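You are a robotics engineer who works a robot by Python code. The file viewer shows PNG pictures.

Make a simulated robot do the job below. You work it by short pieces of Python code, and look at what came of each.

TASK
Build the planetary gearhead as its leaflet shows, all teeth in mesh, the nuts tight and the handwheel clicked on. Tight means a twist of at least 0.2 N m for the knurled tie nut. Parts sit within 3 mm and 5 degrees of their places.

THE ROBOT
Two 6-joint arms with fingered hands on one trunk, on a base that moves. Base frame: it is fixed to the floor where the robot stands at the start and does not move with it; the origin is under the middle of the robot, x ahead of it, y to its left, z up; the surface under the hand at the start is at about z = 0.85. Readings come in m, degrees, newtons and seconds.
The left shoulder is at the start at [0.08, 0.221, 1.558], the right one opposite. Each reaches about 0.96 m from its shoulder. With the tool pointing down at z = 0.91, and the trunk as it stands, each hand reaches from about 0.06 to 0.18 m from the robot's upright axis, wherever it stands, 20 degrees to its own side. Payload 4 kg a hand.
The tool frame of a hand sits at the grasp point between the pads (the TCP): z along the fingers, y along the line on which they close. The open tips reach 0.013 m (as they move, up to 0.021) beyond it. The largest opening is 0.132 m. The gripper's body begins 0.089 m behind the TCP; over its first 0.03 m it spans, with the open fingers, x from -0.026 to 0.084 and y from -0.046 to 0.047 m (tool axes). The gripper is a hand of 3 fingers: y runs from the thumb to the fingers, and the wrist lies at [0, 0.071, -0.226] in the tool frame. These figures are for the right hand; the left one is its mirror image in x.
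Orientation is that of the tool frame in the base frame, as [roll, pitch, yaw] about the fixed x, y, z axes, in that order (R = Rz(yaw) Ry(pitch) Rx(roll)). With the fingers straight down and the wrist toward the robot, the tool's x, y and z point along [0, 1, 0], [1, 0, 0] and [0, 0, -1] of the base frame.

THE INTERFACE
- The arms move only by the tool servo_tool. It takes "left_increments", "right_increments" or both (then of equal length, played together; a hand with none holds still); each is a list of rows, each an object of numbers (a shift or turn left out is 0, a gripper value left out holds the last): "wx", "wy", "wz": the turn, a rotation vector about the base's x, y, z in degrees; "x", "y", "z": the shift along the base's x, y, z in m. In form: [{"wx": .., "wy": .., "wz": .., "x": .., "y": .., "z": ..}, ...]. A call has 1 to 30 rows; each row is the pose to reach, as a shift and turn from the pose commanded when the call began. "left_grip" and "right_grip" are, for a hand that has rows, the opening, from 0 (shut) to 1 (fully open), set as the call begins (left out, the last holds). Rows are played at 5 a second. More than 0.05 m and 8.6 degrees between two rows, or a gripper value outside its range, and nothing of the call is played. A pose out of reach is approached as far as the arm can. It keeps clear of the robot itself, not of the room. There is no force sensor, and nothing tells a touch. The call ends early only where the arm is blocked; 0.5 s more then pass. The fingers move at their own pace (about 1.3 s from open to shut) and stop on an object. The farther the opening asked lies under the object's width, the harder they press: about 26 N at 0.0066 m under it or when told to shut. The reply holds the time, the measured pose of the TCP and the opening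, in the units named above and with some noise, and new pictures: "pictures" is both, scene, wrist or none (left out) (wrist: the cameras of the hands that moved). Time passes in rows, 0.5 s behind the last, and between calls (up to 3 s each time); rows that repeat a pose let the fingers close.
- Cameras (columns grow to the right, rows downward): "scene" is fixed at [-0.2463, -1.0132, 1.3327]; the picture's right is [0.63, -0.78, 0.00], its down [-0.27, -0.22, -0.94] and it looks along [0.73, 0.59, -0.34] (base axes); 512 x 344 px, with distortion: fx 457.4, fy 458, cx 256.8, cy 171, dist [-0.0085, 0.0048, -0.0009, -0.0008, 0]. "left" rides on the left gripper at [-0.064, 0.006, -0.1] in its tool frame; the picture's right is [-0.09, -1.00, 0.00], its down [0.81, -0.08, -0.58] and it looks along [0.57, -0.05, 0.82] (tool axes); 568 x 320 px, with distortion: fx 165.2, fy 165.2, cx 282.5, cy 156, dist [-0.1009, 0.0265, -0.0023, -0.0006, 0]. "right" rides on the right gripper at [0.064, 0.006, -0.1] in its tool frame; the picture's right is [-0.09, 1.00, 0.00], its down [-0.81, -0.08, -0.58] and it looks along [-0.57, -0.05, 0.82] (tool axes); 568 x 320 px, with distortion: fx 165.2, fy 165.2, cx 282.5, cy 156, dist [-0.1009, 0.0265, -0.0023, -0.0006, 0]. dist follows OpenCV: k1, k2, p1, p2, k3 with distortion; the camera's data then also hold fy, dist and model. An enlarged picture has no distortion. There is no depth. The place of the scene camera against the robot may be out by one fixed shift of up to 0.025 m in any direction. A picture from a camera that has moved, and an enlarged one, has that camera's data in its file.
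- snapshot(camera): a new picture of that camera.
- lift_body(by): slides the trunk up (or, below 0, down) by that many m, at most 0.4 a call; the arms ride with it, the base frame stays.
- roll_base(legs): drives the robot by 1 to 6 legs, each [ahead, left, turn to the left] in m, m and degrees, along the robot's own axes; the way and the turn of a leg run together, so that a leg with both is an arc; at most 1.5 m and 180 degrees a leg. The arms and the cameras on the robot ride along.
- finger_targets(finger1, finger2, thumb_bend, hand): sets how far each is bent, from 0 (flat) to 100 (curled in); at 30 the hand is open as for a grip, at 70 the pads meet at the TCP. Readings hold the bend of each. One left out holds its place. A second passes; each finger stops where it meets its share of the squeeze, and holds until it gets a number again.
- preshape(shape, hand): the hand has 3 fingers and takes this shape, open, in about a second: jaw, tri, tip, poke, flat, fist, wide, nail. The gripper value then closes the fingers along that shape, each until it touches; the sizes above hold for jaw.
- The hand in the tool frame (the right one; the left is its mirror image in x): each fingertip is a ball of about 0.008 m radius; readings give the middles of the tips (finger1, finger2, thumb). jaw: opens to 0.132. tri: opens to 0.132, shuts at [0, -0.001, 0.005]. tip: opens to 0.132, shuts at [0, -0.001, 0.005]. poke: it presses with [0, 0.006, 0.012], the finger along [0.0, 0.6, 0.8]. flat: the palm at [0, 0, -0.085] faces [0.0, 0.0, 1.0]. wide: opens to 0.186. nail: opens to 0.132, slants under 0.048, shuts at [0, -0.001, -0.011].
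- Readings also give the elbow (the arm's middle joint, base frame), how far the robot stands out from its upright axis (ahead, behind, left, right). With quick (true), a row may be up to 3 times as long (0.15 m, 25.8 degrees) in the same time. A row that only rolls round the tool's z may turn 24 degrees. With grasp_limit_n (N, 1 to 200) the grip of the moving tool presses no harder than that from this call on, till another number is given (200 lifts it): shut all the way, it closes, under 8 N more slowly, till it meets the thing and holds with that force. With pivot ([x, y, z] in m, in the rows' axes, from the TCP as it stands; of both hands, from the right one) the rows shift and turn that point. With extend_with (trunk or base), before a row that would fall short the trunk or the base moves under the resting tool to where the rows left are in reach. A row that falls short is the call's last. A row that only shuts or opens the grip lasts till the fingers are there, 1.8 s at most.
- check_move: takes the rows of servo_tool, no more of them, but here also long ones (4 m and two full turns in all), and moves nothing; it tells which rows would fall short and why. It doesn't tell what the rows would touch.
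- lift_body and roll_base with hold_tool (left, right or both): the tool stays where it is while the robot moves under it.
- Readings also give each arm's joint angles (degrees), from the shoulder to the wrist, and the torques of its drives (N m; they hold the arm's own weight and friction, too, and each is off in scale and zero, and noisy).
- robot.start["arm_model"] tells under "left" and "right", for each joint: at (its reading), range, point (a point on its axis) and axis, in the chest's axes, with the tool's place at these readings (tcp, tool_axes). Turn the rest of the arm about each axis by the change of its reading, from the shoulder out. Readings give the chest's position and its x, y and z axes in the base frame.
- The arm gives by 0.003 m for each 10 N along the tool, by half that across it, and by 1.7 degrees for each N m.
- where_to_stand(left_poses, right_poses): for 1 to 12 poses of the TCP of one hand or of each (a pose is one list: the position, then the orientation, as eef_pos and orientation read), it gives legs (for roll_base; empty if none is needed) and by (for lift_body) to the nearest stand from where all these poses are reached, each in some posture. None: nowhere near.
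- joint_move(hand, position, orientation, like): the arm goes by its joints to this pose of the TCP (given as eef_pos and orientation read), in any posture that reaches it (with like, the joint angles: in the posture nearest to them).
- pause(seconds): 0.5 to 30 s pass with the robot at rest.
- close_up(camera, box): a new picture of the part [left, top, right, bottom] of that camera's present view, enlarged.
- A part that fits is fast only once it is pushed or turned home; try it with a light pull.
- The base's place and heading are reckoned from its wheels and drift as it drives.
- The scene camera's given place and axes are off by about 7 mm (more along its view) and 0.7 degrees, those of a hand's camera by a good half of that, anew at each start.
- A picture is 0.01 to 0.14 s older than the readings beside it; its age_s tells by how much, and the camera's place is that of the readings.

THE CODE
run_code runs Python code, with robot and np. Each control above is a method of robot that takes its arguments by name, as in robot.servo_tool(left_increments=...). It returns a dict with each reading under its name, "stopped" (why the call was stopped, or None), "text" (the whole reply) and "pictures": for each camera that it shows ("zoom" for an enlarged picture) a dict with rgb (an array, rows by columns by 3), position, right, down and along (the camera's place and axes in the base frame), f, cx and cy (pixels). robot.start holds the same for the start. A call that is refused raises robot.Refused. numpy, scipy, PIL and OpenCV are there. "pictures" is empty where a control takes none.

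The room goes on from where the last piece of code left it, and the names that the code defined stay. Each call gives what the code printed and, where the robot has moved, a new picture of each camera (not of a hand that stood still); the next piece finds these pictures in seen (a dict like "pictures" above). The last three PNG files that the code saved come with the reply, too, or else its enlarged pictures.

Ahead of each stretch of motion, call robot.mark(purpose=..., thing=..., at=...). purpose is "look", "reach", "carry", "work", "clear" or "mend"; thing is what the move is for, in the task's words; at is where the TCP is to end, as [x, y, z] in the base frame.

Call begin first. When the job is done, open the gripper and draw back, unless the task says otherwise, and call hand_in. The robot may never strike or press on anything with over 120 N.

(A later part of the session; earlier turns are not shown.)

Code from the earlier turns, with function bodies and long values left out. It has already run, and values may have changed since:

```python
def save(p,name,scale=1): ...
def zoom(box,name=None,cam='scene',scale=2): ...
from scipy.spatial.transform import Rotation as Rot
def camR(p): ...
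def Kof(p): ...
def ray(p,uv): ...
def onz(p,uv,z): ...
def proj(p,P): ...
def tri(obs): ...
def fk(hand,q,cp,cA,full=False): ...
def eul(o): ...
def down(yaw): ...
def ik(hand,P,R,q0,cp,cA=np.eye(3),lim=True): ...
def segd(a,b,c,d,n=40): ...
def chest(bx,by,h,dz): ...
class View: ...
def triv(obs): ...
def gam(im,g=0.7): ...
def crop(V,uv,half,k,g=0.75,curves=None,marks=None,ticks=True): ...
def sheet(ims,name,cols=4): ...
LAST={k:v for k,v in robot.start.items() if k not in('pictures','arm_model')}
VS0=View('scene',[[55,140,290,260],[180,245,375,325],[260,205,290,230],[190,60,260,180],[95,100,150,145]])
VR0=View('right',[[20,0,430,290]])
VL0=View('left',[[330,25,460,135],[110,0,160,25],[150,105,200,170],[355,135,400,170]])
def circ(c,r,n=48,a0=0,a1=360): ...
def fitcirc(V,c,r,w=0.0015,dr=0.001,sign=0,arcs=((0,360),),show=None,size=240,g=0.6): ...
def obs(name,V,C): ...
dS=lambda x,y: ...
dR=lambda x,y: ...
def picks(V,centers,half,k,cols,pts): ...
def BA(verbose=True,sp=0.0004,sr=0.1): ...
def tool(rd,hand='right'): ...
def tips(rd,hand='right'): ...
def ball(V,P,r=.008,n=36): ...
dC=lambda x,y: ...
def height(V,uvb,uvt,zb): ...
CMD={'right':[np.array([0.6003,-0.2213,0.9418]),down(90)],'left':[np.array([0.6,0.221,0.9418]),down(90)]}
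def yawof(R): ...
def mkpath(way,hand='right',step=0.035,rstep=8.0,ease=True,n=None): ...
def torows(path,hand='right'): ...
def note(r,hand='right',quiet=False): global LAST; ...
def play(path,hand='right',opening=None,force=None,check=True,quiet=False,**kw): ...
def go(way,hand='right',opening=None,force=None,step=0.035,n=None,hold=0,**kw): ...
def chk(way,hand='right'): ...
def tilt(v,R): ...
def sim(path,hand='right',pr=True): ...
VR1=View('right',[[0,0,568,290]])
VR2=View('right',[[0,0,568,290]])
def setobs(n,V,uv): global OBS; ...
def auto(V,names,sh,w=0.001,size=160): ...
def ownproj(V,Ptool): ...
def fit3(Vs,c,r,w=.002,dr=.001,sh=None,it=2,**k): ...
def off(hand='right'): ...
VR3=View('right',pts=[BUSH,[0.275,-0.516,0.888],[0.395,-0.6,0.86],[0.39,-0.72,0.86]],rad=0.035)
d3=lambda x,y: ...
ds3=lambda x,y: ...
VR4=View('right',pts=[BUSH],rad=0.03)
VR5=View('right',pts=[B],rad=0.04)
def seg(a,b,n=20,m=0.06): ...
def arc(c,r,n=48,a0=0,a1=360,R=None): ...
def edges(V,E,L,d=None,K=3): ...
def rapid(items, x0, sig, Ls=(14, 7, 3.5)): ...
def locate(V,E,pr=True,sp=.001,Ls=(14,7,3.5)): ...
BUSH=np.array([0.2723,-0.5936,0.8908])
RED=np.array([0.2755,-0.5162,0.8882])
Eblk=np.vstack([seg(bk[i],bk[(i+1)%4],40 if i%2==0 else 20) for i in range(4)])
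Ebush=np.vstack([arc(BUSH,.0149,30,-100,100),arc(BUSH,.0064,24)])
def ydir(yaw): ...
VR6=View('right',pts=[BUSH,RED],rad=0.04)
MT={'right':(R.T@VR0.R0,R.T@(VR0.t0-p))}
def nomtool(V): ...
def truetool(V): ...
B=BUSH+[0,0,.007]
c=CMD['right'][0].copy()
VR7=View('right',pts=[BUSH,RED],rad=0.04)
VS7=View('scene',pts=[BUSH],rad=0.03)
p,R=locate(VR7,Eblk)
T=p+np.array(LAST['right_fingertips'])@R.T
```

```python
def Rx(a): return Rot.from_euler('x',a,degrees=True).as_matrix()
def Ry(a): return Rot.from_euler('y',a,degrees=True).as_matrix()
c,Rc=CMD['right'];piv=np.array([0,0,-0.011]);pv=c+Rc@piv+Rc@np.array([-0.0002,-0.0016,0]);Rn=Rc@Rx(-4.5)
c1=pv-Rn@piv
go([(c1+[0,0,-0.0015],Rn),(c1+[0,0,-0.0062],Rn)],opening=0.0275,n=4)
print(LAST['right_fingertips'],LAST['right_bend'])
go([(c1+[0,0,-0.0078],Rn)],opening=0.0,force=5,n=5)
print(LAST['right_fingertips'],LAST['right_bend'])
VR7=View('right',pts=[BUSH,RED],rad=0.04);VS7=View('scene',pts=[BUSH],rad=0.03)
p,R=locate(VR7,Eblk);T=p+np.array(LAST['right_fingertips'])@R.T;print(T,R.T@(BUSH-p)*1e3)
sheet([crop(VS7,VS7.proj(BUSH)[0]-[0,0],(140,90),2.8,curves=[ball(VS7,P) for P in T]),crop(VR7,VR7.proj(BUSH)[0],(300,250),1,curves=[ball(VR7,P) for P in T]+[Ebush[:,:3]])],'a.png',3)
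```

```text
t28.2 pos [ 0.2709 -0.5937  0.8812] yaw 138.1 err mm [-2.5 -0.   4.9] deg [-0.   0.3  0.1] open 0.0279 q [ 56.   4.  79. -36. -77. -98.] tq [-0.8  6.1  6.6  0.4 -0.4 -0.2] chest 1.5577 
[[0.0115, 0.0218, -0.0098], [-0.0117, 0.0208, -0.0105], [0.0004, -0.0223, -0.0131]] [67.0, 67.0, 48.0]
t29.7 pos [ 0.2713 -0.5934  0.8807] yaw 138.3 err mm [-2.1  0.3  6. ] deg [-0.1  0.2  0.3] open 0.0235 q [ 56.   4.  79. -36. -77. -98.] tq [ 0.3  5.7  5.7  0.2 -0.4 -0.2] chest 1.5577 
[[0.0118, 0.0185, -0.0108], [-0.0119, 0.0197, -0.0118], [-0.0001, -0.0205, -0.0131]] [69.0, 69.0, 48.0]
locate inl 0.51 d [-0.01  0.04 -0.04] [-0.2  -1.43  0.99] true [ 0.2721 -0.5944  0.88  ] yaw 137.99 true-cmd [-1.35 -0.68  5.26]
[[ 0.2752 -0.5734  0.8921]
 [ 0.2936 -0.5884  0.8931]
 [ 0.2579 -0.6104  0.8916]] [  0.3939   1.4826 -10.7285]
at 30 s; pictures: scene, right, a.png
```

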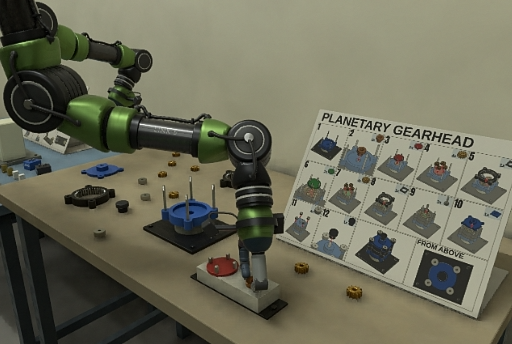

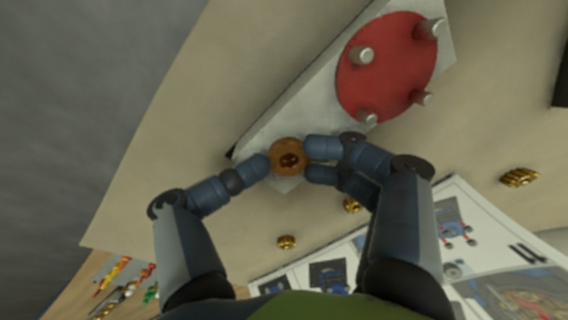

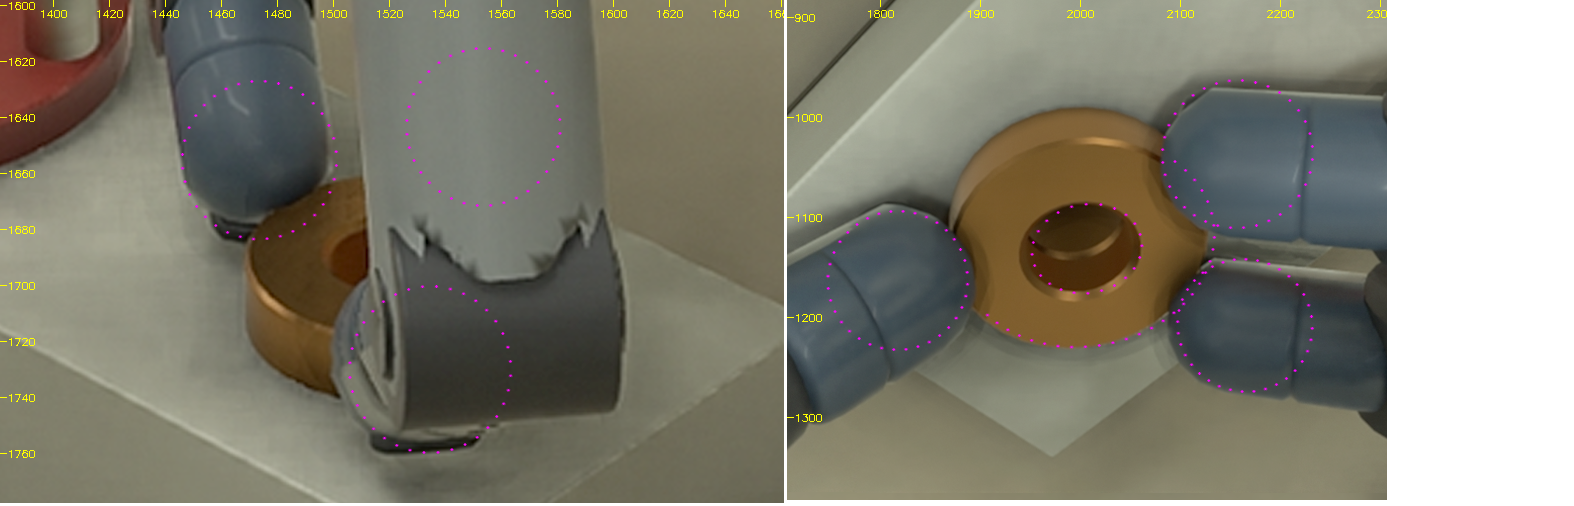

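```python
robot.mark(purpose='carry',thing='bush',at=[0.3827,-0.3159,0.90])
c,Rc=CMD['right'];piv=np.array([0,-0.0205,-0.005]);pv=c+Rc@piv;Rn=Rc@Rx(1.5);c1=pv-Rn@piv
play([(c1,Rn),(c1,Rn),(c1+[0,0,0.005],Rn),(c1+[0,0,0.011],Rn)])
print(LAST['right_fingertips'],LAST['right_bend'])
B=BUSH+[0,0,.007]
VR7=View('right',pts=[B,RED],rad=0.04);VS7=View('scene',pts=[B],rad=0.03)
p,R=locate(VR7,Eblk);T=p+np.array(LAST['right_fingertips'])@R.T;print(T)
sheet([crop(VS7,VS7.proj(B)[0]-[0,0],(140,90),2.8,curves=[ball(VS7,P) for P in T]),crop(VR7,VR7.proj(B)[0],(300,250),1)],'a.png',3)
```

```text
t31.1 pos [ 0.2721 -0.5931  0.8871] yaw 138.2 err mm [-1.3  0.7  1.9] deg [ 0.  -0.4  0.2] open 0.02 q [ 55.   4.  81. -36. -78. -98.] tq [ 1.3  8.4  9.8 -0.8 -0.5 -0.3] chest 1.5592 
[[0.0117, 0.0173, -0.0122], [-0.0117, 0.0169, -0.0111], [0.0004, -0.0183, -0.013]] [71.0, 70.0, 48.0]
locate inl 0.53 d [-0.07  0.04 -0.05] [ 1.02 -1.12  0.11] true [ 0.2722 -0.5941  0.8868] yaw 138.07 true-cmd [-1.19 -0.4   1.64]
[[ 0.2746 -0.5739  0.8999]
 [ 0.2917 -0.5898  0.8989]
 [ 0.2592 -0.608   0.8988]]
at 31 s; pictures: scene, right, a.png
```

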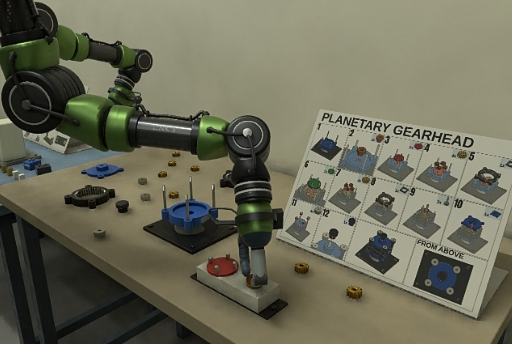

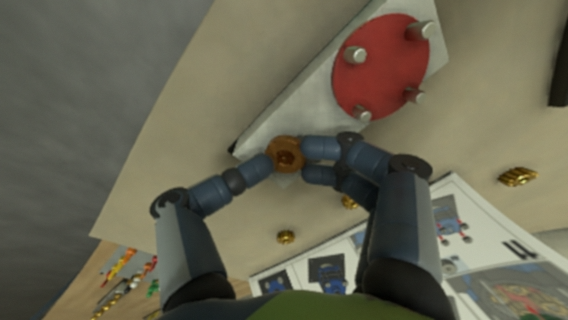

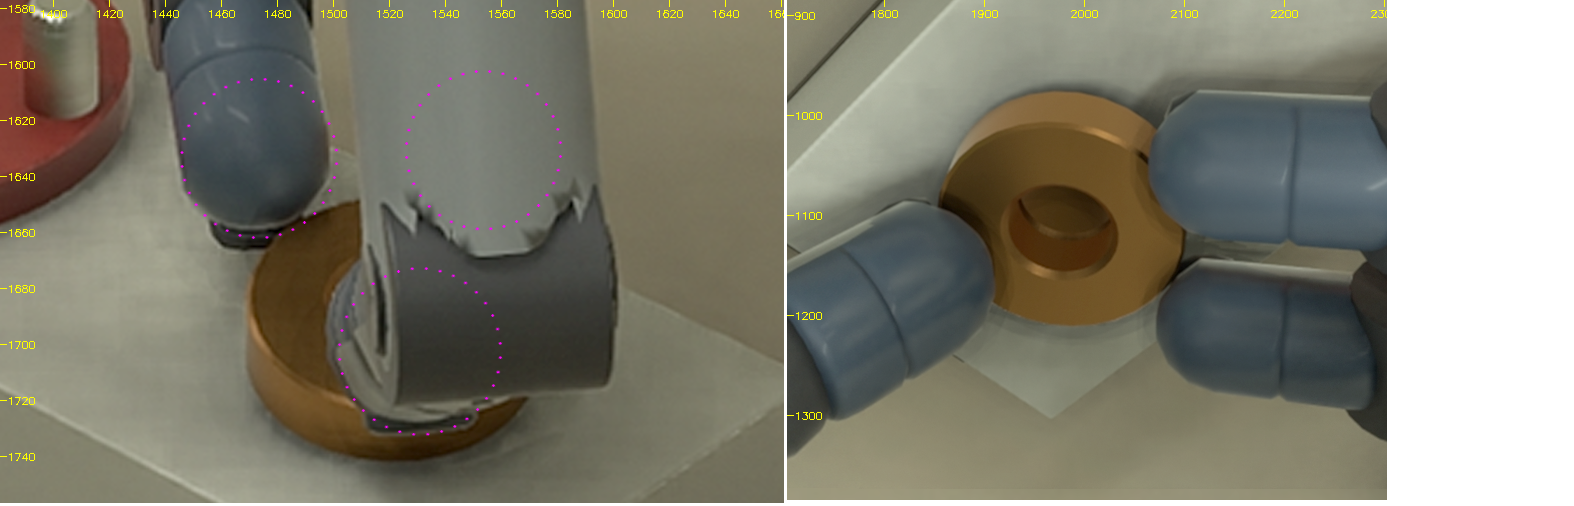

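```python
robot.mark(purpose='mend',thing='bush',at=[0.2722,-0.5947,0.879])
c,Rc=CMD['right'];c=c+ydir(138)*0.0005
go([(c+[0,0,-0.002],None)],opening=0.0285,n=3)
go([(c+[0,0,-0.009],None)],n=2)
print(LAST['right_fingertips'],LAST['right_bend'])
go([(c+[0,0,-0.009],None)],opening=0.0,force=5,n=1)
print(LAST['right_fingertips'],LAST['right_bend'])
go([(c+[0,0,-0.017],None)],n=4)
print(LAST['right_fingertips'],LAST['right_bend'])
def look_bush(B):
    global VR7,VS7,p,R,T
    VR7=View('right',pts=[B,RED],rad=0.04);VS7=View('scene',pts=[B],rad=0.03)
    p,R=locate(VR7,Eblk);T=p+np.array(LAST['right_fingertips'])@R.T;print(T,R.T@(BUSH-p)*1e3)
    sheet([crop(VS7,VS7.proj(BUSH)[0]-[0,0],(140,90),2.8,curves=[ball(VS7,P) for P in T]),crop(VR7,VR7.proj(BUSH)[0],(300,250),1,curves=[ball(VR7,P) for P in T]+[Ebush[:,:3]])],'a.png',3)
look_bush(BUSH)
```

```text
t32.7 pos [ 0.2736 -0.5916  0.8868] yaw 138.2 err mm [-0.1  1.8  3.6] deg [ 0.  -0.4  0.2] open 0.0288 q [ 55.   4.  81. -36. -77. -97.] tq [ 0.3  8.7  8.9 -0.5 -0.3 -0.2] chest 1.5593 
t33.4 pos [ 0.2729 -0.5942  0.8806] yaw 138.2 err mm [-0.8 -0.8  4.4] deg [-0.1 -0.4  0.2] open 0.0293 q [ 55.   4.  80. -37. -77. -97.] tq [-0.5  7.   7.6  0.1 -0.4 -0.2] chest 1.5606 
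[[0.0126, 0.022, -0.0115], [-0.0123, 0.0224, -0.0114], [0.0001, -0.023, -0.013]] [67.0, 67.0, 48.0]
t34.4 pos [ 0.2732 -0.5943  0.8807] yaw 138.2 err mm [-0.5 -0.9  4.5] deg [-0.1 -0.4  0.2] open 0.0227 q [ 55.   4.  80. -37. -77. -97.] tq [ 0.4  6.2  7.8  0.4 -0.4 -0.2] chest 1.5605 
[[0.0119, 0.0192, -0.011], [-0.012, 0.0198, -0.011], [0.0003, -0.02, -0.0136]] [69.0, 69.0, 48.0]
t35.4 pos [ 0.2726 -0.5935  0.8795] yaw 138.2 err mm [-1.1 -0.1 11.3] deg [-0.3  0.1  0.2] open 0.0239 q [ 55.   4.  78. -37. -76. -96.] tq [-0.6  3.8  1.1  1.4 -0.1 -0.1] chest 1.5589 
[[0.0119, 0.0192, -0.011], [-0.0118, 0.0207, -0.0114], [-0.0008, -0.0183, -0.0145]] [69.0, 69.0, 48.0]
locate inl 0.54 d [0.01 0.01 0.02] [ 0.25 -0.33  0.59] true [ 0.2723 -0.5945  0.8788] yaw 138.02 true-cmd [-1.4  -1.07 10.64]
[[ 0.276  -0.5726  0.8906]
 [ 0.2946 -0.5873  0.8911]
 [ 0.2602 -0.609   0.8925]] [  0.5594   1.1575 -11.9395]
at 35 s; pictures: scene, right, a.png
```

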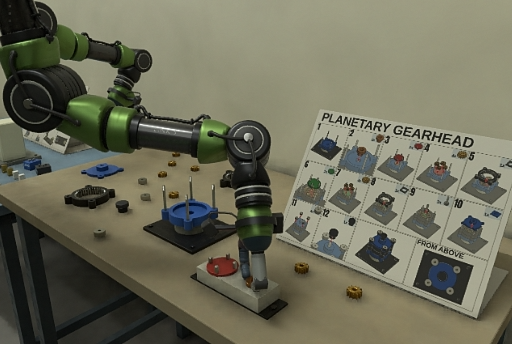

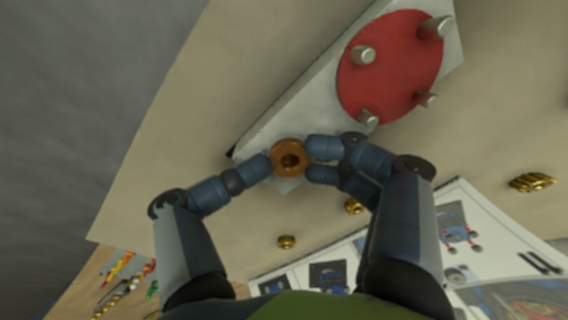

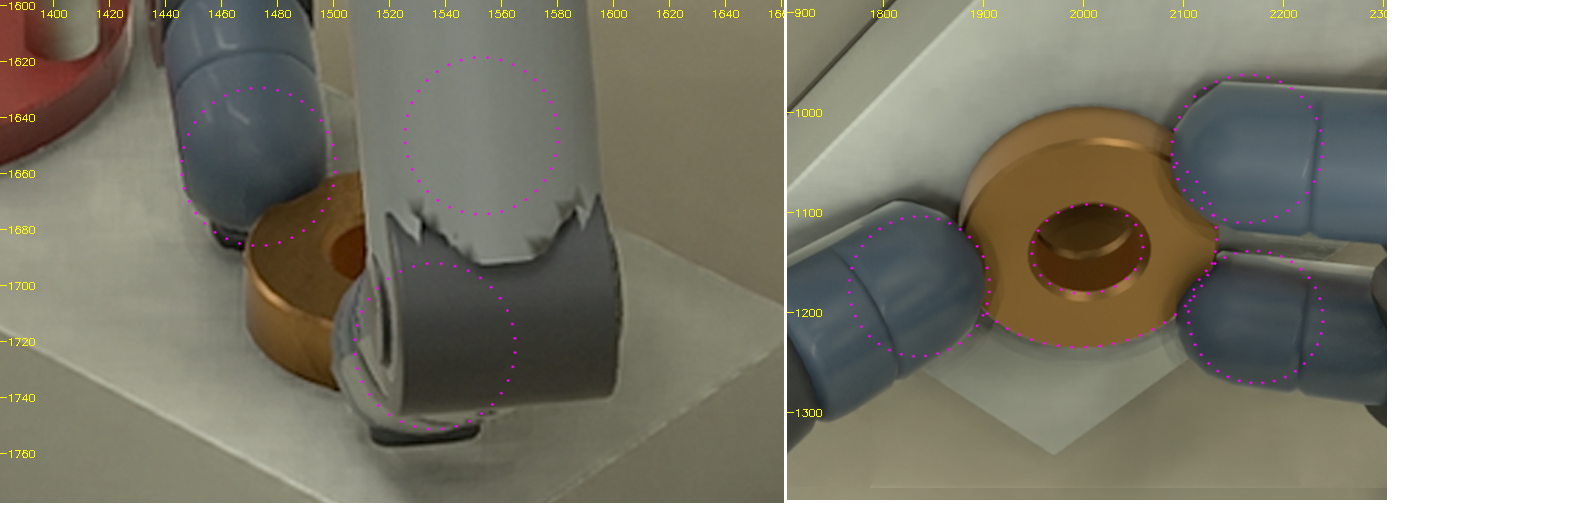

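```python
robot.mark(purpose='carry',thing='bush',at=[0.3827,-0.3159,0.90])
c=CMD['right'][0].copy()
go([(c+[0,0,0.0125],None)],n=5)
print(LAST['right_fingertips'],LAST['right_bend'])
look_bush(BUSH)
```

```text
t36.8 pos [ 0.2714 -0.5921  0.8816] yaw 138.2 err mm [-2.3  1.3  0.9] deg [0.2 0.1 0.2] open 0.0233 q [ 55.   4.  80. -37. -77. -97.] tq [ 0.6  8.5 10.5 -0.3 -0.5 -0.2] chest 1.5579 
[[0.0124, 0.0177, -0.0124], [-0.0118, 0.0183, -0.0108], [0.0006, -0.0213, -0.0125]] [70.0, 69.0, 48.0]
locate inl 0.54 d [-0.05  0.06 -0.04] [ 0.45 -0.8  -0.08] true [ 0.2727 -0.5934  0.8813] yaw 138.07 true-cmd [-1.03  0.03  0.65]
[[ 0.2749 -0.5725  0.8947]
 [ 0.2934 -0.5881  0.893 ]
 [ 0.2576 -0.6093  0.8927]] [ 0.1794  0.056  -9.4733]
at 37 s; pictures: scene, right, a.png
```

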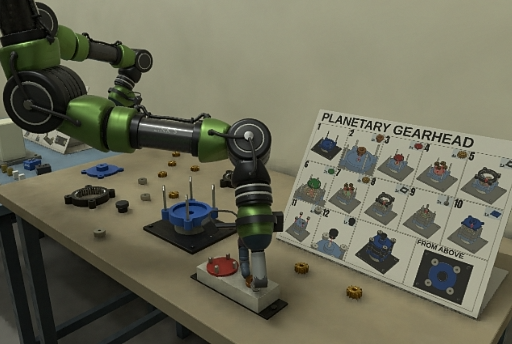

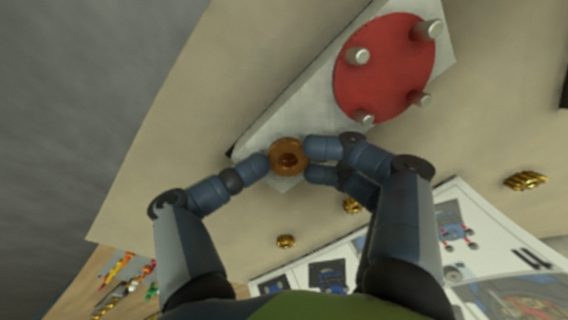

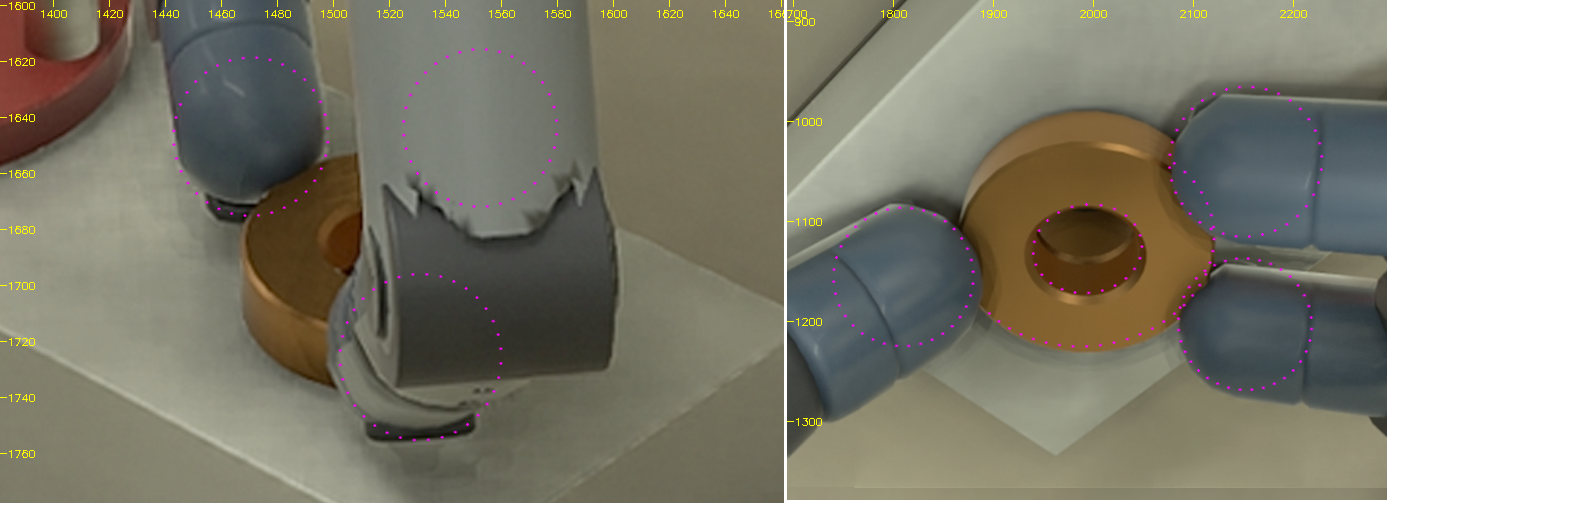

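```python
c=CMD['right'][0].copy()
go([(c+[0,0,0.003],None)],n=3)
print(LAST['right_fingertips'],LAST['right_bend'])
look_bush(BUSH)
```

```text
t38.1 pos [ 0.2729 -0.5938  0.8869] yaw 138.2 err mm [-0.8 -0.4  3.2] deg [0.2 0.1 0.2] open 0.0199 q [ 55.   4.  81. -37. -78. -97.] tq [ 1.   8.3  9.  -0.4 -0.5 -0.2] chest 1.558 
[[0.0121, 0.0165, -0.0113], [-0.0116, 0.0171, -0.0112], [-0.0002, -0.0165, -0.013]] [70.0, 70.0, 49.0]
locate inl 0.54 d [-0.04  0.05 -0.04] [ 0.52 -1.26  0.68] true [ 0.2729 -0.5937  0.8858] yaw 138.02 true-cmd [-0.83 -0.31  2.14]
[[ 0.2746 -0.5738  0.898 ]
 [ 0.2926 -0.5892  0.8978]
 [ 0.2616 -0.6066  0.898 ]] [ 0.5159 -0.0753 -4.9859]
at 38 s; pictures: scene, right, a.png
```

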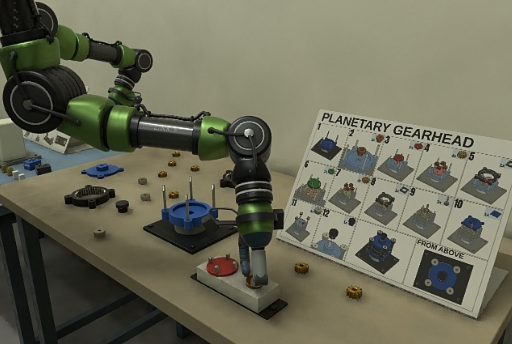

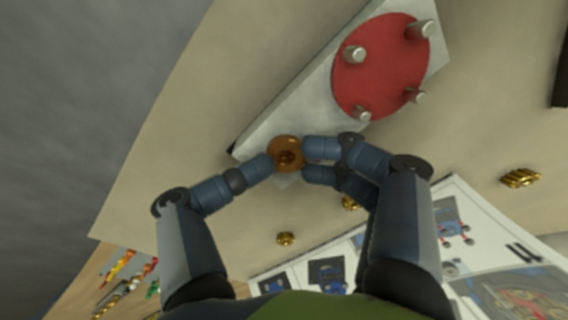

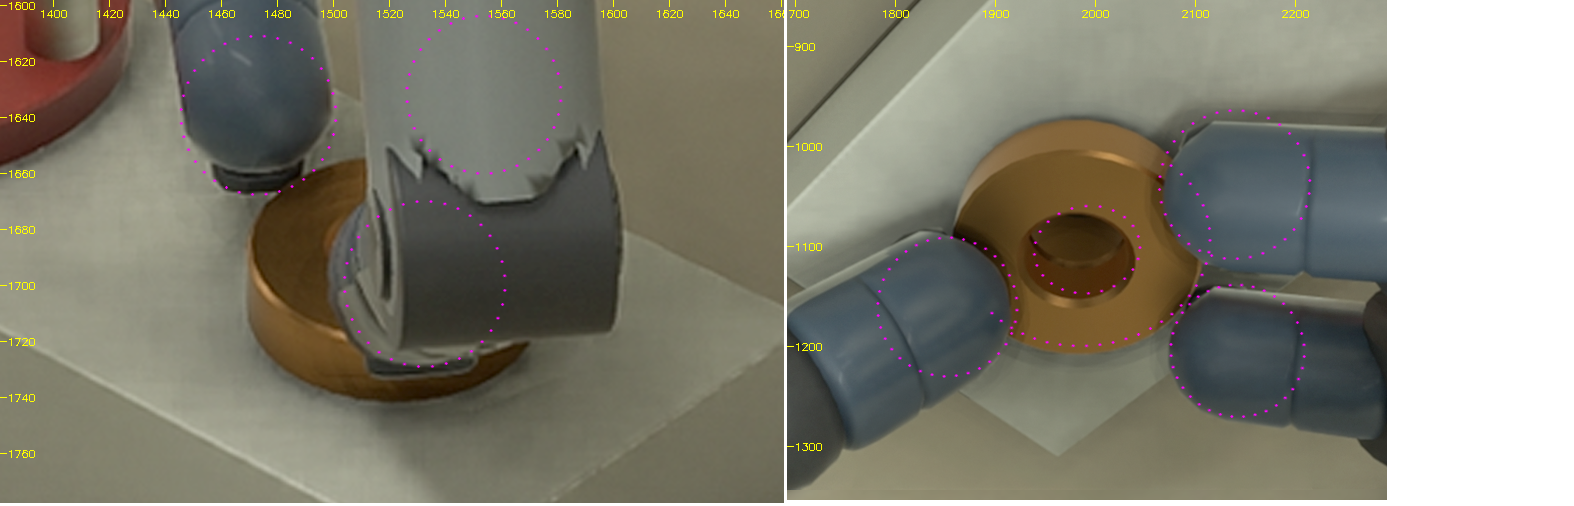

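```python
def posR(x): return Rot.from_rotvec([x[3],x[4],0]).as_matrix()
def bushE(x,V):
    Rb=posR(x);c=x[:3];t=V.pose()[1];az=np.degrees(np.arctan2(*(t-c)[1::-1]))
    return np.vstack([arc(c,.0073,30,R=Rb),arc(c-Rb[:,2]*.0006,.015,30,az+95,az+265,R=Rb),arc(c-Rb[:,2]*.0075,.015,30,az-80,az+80,R=Rb)])
def fitbush(Vs,x0): return rapid([(V,(lambda x,V=V:(bushE(x,V),None))) for V in Vs],x0,[.003]*3+[.2]*2,Ls=(12,7,3.5))
x,fr,sd=fitbush([VR2,VR3,VS0],np.r_[BUSH,0,0]);print(x[:3],np.degrees(x[3:]),fr)
x,fr,sd=fitbush([VR7,VS7],np.r_[BUSH+[-.001,-.001,.001],.07,-.06]);print(x[:3],np.degrees(x[3:]),fr)
Rb=posR(x)
for P in T:
    q=Rb.T@(P-x[:3])*1e3;print('radial',np.hypot(*q[:2])-15,'above',q[2])
sheet([crop(VS7,VS7.proj(BUSH)[0]-[0,0],(90,70),4.5,curves=[bushE(x,VS7)[:,:3]]),crop(VR7,VR7.proj(BUSH)[0],(200,175),1.8,curves=[bushE(x,VR7)[:,:3]])],'a.png',3)
sheet([crop(VS0,VS0.proj(BUSH)[0]+[0,10],(70,55),8)],'b.png',3)
```

```text
[ 0.2723 -0.5935  0.8914] [ 0.4946 -0.0685] 0.762962962962963
[ 0.2712 -0.5949  0.8927] [ 4.5643 -3.6902] 0.6111111111111112
radial 6.707297736193116 above 3.4005296799658824
radial 7.474227680835192 above 3.2868334546326743
radial -0.4651617394845289 above 6.845618039655697
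at 38 s; pictures: a.png, b.png
```

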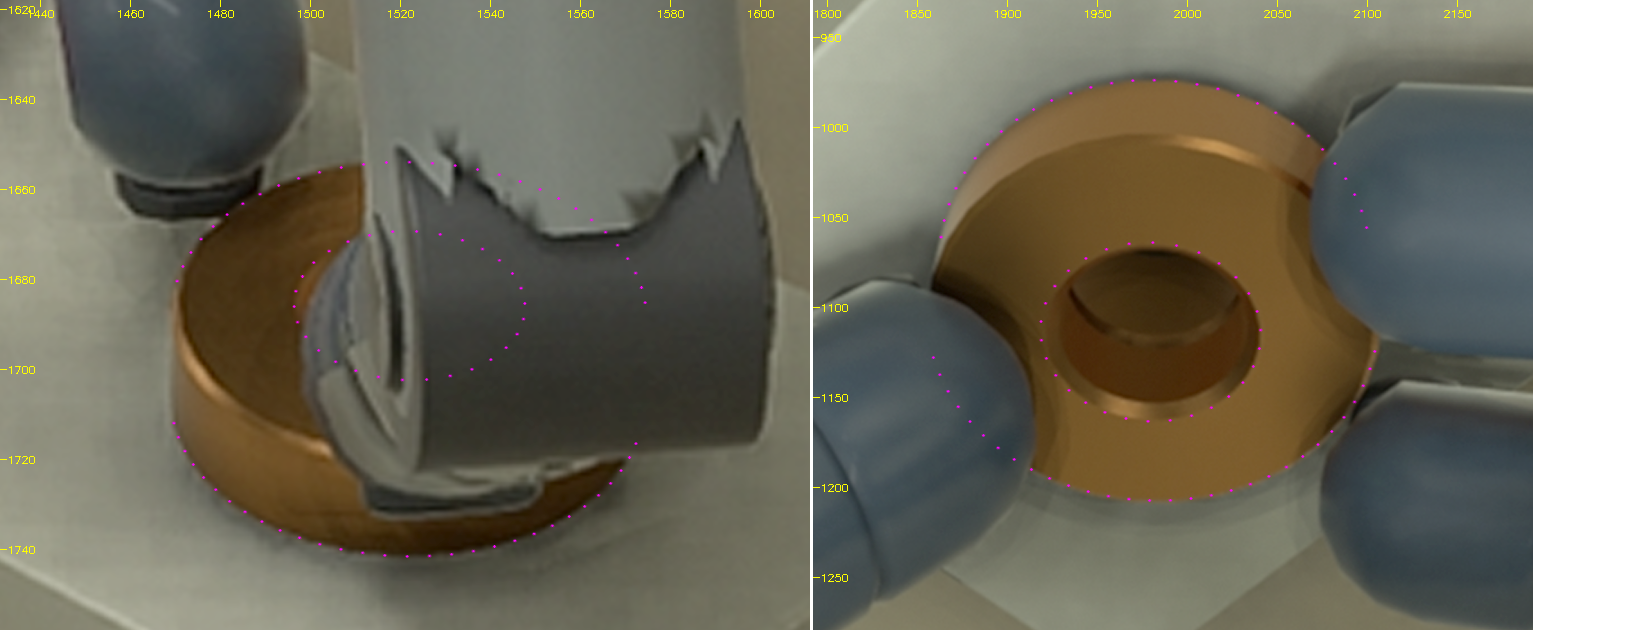

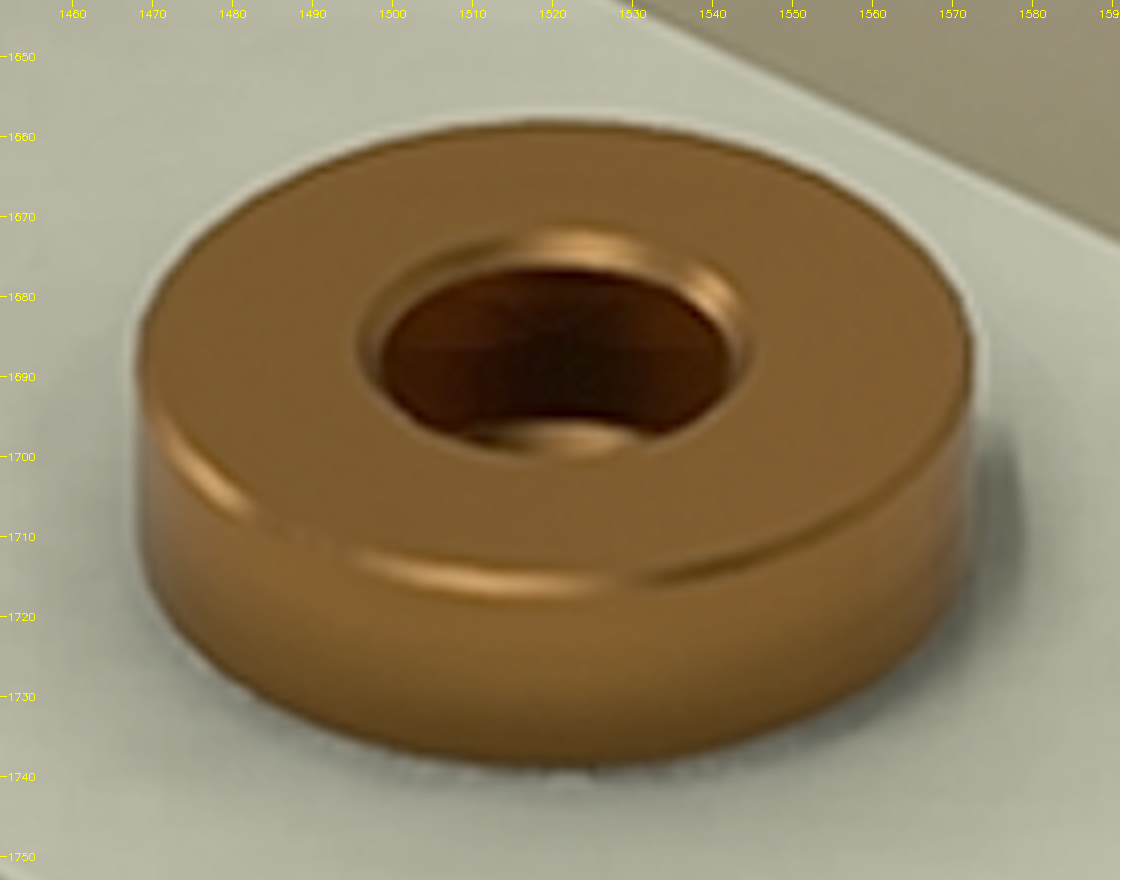

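```python
robot.mark(purpose='mend',thing='bush',at=[0.2722,-0.5947,0.918])
c=CMD['right'][0].copy()
go([(c+[0,0,-0.001],None)],opening=0.034,n=2)
go([(c+[0,0,0.018],None),(np.array([0.2745,-0.587,0.917]),186)])
def ft(f1=None,f2=None,th=None,hand='right'):
    a={k:v for k,v in dict(finger1=f1,finger2=f2,thumb_bend=th).items() if v is not None}
    r=robot.finger_targets(hand=hand,**a);note(r,hand);print(r[hand+'_fingertips'],r[hand+'_bend'])
ft(74,74,46)
B=BUSH+[0,0,.03]
VR8=View('right',pts=[B,RED,B+[0,-.03,.01]],rad=0.04);VS8=View('scene',pts=[B+[0,0,.02]],rad=0.07)
p,R=locate(VR8,Eblk);T=p+np.array(LAST['right_fingertips'])@R.T;print(T)
cs8=VS8.proj(B+[0,0,.01])[0];cr8=VR8.proj(B)[0]
sheet([crop(VS8,cs8,(250,170),2.8,curves=[ball(VS8,P) for P in T])],'a.png')
sheet([crop(VR8,cr8+[0,100],(750,400),.9,curves=[ball(VR8,P) for P in T])],'b.png',3)
```

```text
t39.7 pos [ 0.2717 -0.5933  0.8858] yaw 138.2 err mm [-2.   0.1  3.1] deg [0.2 0.1 0.2] open 0.0334 q [ 55.   4.  80. -37. -78. -97.] tq [-0.   7.7 10.1 -0.6 -0.3 -0.1] chest 1.558 
t41.7 pos [ 0.2723 -0.5856  0.921 ] yaw 185.9 err mm [-2.2  1.4  4. ] deg [-0.1  0.2 -0.1] open 0.0334 q [  58.   -5.   96.  -20.  -55. -148.] tq [ 0.8  5.9 11.4  0.1  0.  -0.3] chest 1.558 
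t43.2 pos [ 0.2724 -0.5855  0.9209] yaw 185.9 err mm [-2.1  1.5  3.9] deg [-0.1  0.2 -0.1] open 0.0325 q [  58.   -5.   96.  -20.  -55. -148.] tq [ 1.   6.3 10.6  0.  -0.  -0.2] chest 1.558 
[[0.0122, 0.0178, -0.0073], [-0.0118, 0.0194, -0.007], [-0.0005, -0.0276, -0.0041]] [68.0, 68.0, 48.0]
locate inl 0.74 d [ 0.08  0.08 -0.06] [-0.13  0.11  0.08] true [ 0.2733 -0.5869  0.9191] yaw 185.79 true-cmd [-1.18  0.1   2.13]
[[ 0.2594 -0.5704  0.9264]
 [ 0.2831 -0.5664  0.926 ]
 [ 0.2766 -0.6143  0.9233]]
at 43 s; pictures: scene, right, a.png, b.png
```

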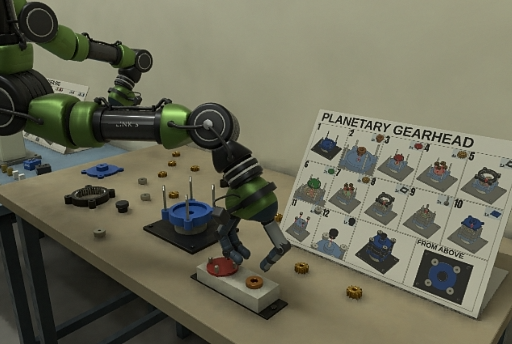

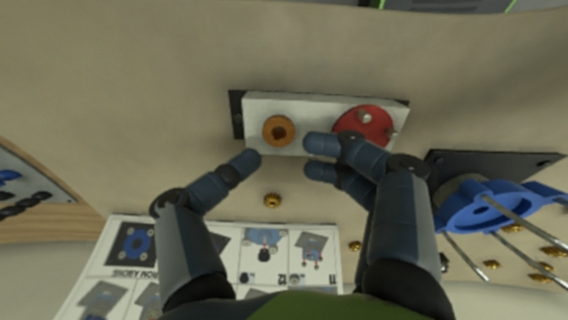

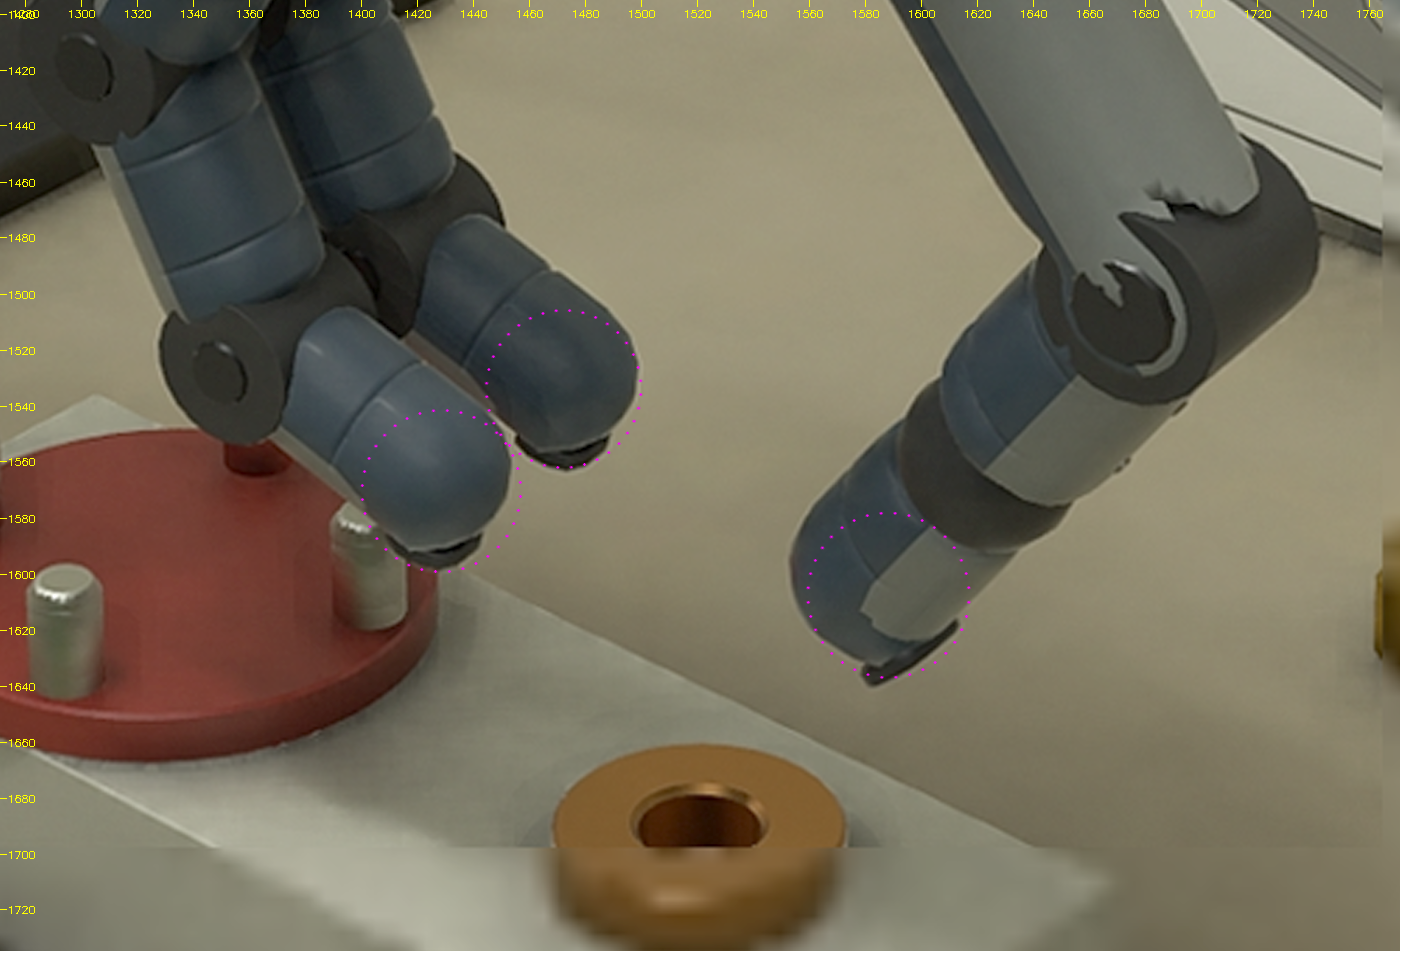

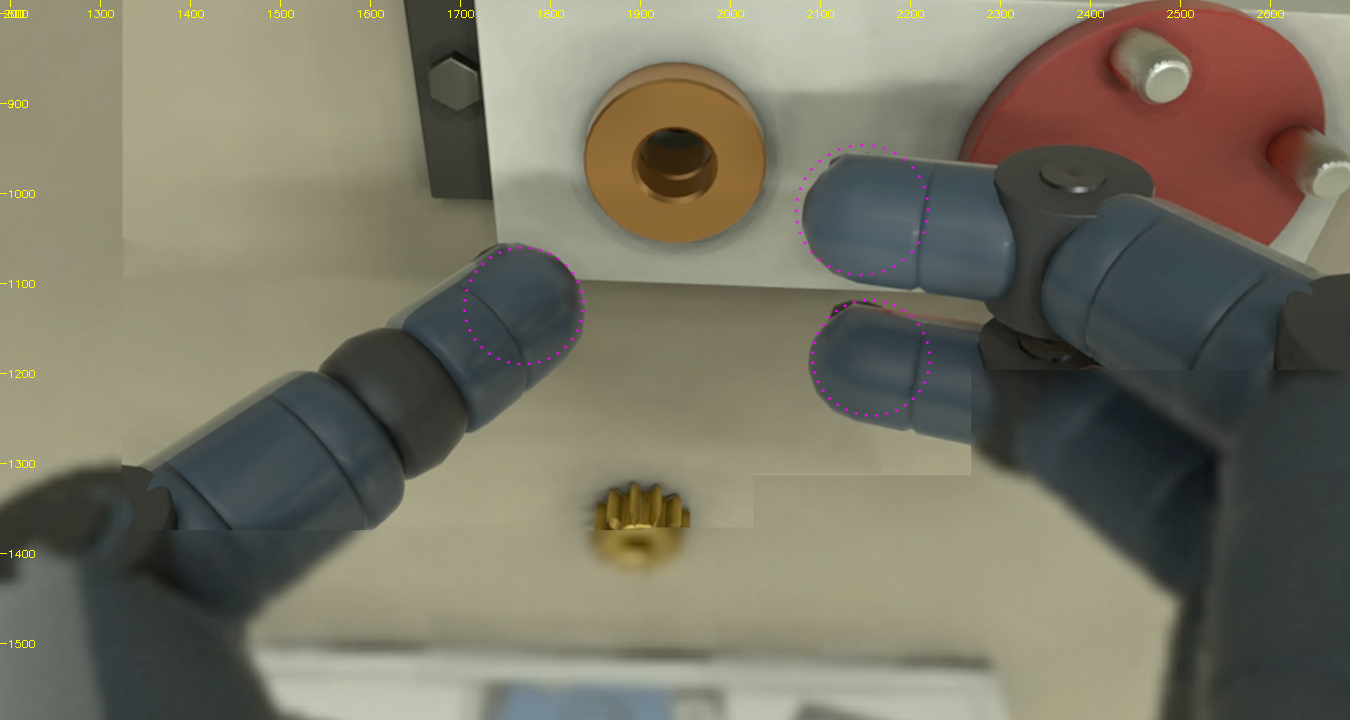

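```python
r=robot.pause(seconds=1.5);note(r);print(r['right_fingertips'],r['right_bend'],r['right_shape'])
VR8=View('right',pts=[B,RED,B+[0,-.03,.01]],rad=0.04);VS8=View('scene',pts=[B+[0,0,.015]],rad=0.08)
p,R=locate(VR8,Eblk);T=p+np.array(LAST['right_fingertips'])@R.T;print(T)
sheet([crop(VS8,cs8,(250,170),2.4,curves=[ball(VS8,P) for P in T])],'a.png')
VR8.add([330,0,520,30]);sheet([crop(VR8,(2950,200),(700,150),1)],'b.png')
```

```text
t44.7 pos [ 0.2724 -0.5855  0.9209] yaw 185.9 err mm [-2.1  1.5  3.9] deg [-0.1  0.2 -0.1] open 0.0376 q [  58.   -5.   96.  -20.  -55. -148.] tq [ 0.4  6.6 10.  -0.2  0.1 -0.1] chest 1.558 
[[0.0119, 0.0124, -0.0027], [-0.0116, 0.0123, -0.0021], [0.0002, -0.0394, -0.0001]] [71.0, 71.0, 48.0] fingers
locate inl 0.75 d [ 0.08  0.06 -0.07] [-0.16  0.08  0.07] true [ 0.2733 -0.5869  0.9191] yaw 185.78 true-cmd [-1.18  0.07  2.13]
[[ 0.2602 -0.5758  0.9219]
 [ 0.2836 -0.5735  0.9212]
 [ 0.2771 -0.6261  0.9193]]
at 45 s; pictures: scene, right, a.png, b.png
```

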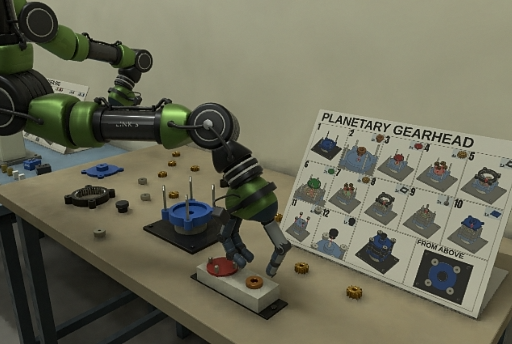

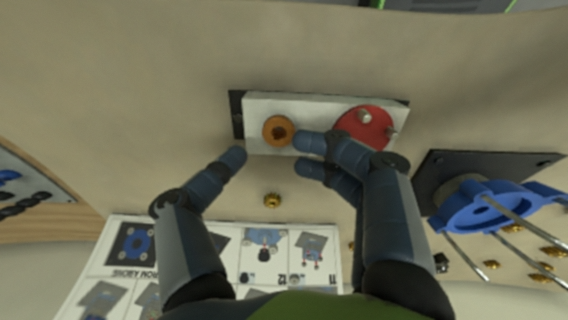

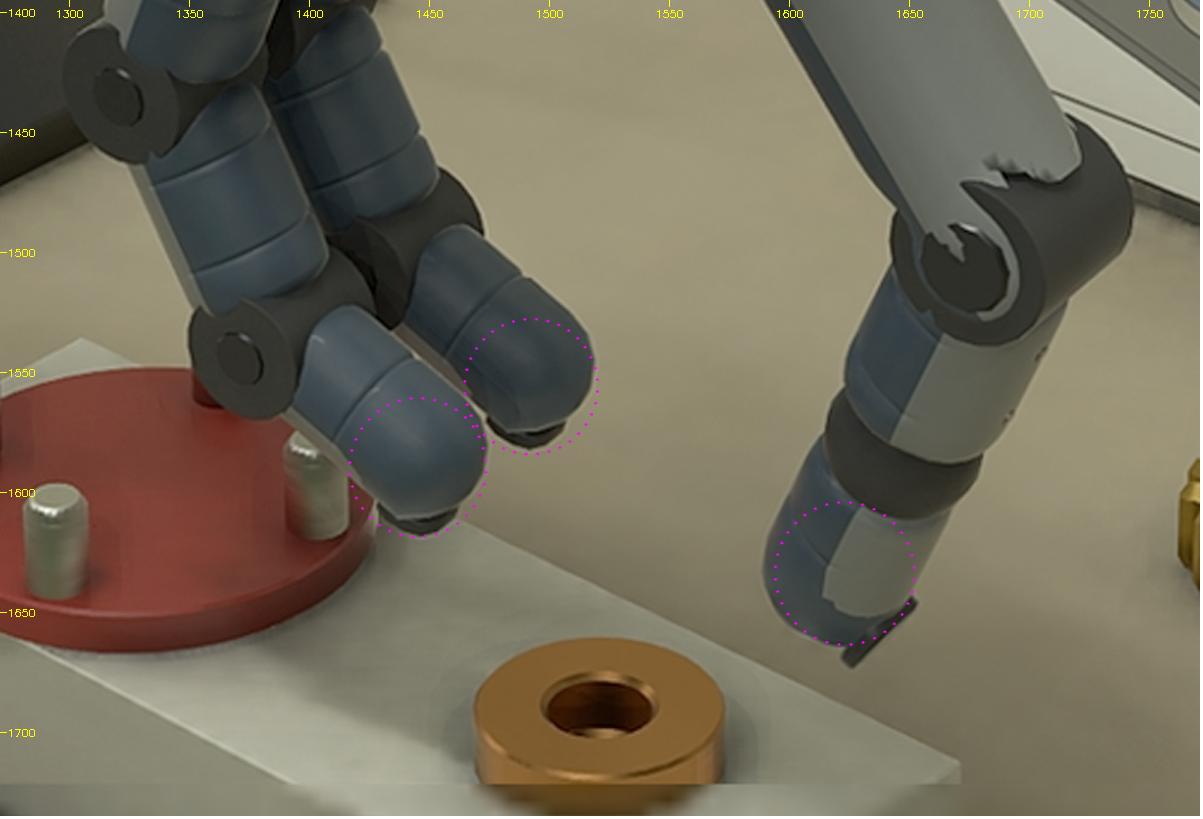

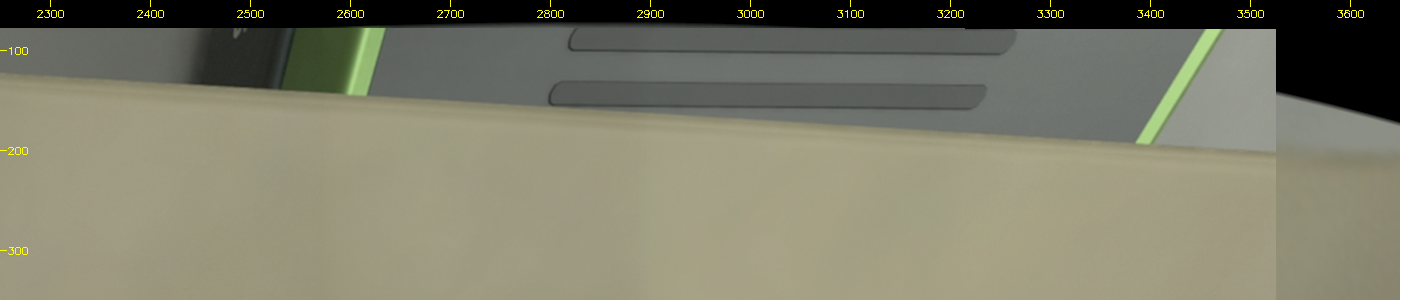

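```python
play([tuple(CMD['right'])],force=8,quiet=True)
ft(75,75,44)
VR8=View('right',pts=[B,RED,B+[0,-.03,.01]],rad=0.04);VS8=View('scene',pts=[B+[0,0,.015]],rad=0.08)
p,R=locate(VR8,Eblk);T=p+np.array(LAST['right_fingertips'])@R.T;print(T)
sheet([crop(VS8,cs8,(250,170),2.4,curves=[ball(VS8,P,r) for P,r in zip(T,[.008,.008,.009])])],'a.png')
```

```text
t46.5 pos [ 0.2724 -0.5855  0.9209] yaw 185.9 err mm [-2.1  1.5  3.9] deg [-0.1  0.2 -0.1] open 0.0379 q [  58.   -5.   96.  -20.  -55. -148.] tq [ 0.4  7.1  9.8 -0.   0.  -0.2] chest 1.558 
[[0.0116, -0.0004, -0.0012], [-0.0126, -0.0015, -0.0006], [-0.0005, -0.0519, 0.0035]] [75.0, 75.0, 44.0]
locate inl 0.72 d [ 0.08  0.04 -0.08] [-0.21  0.09  0.07] true [ 0.2733 -0.5869  0.9192] yaw 185.78 true-cmd [-1.2   0.08  2.15]
[[ 0.2618 -0.5885  0.9204]
 [ 0.286  -0.5871  0.9197]
 [ 0.279  -0.6385  0.9157]]
at 47 s; pictures: scene, a.png
```

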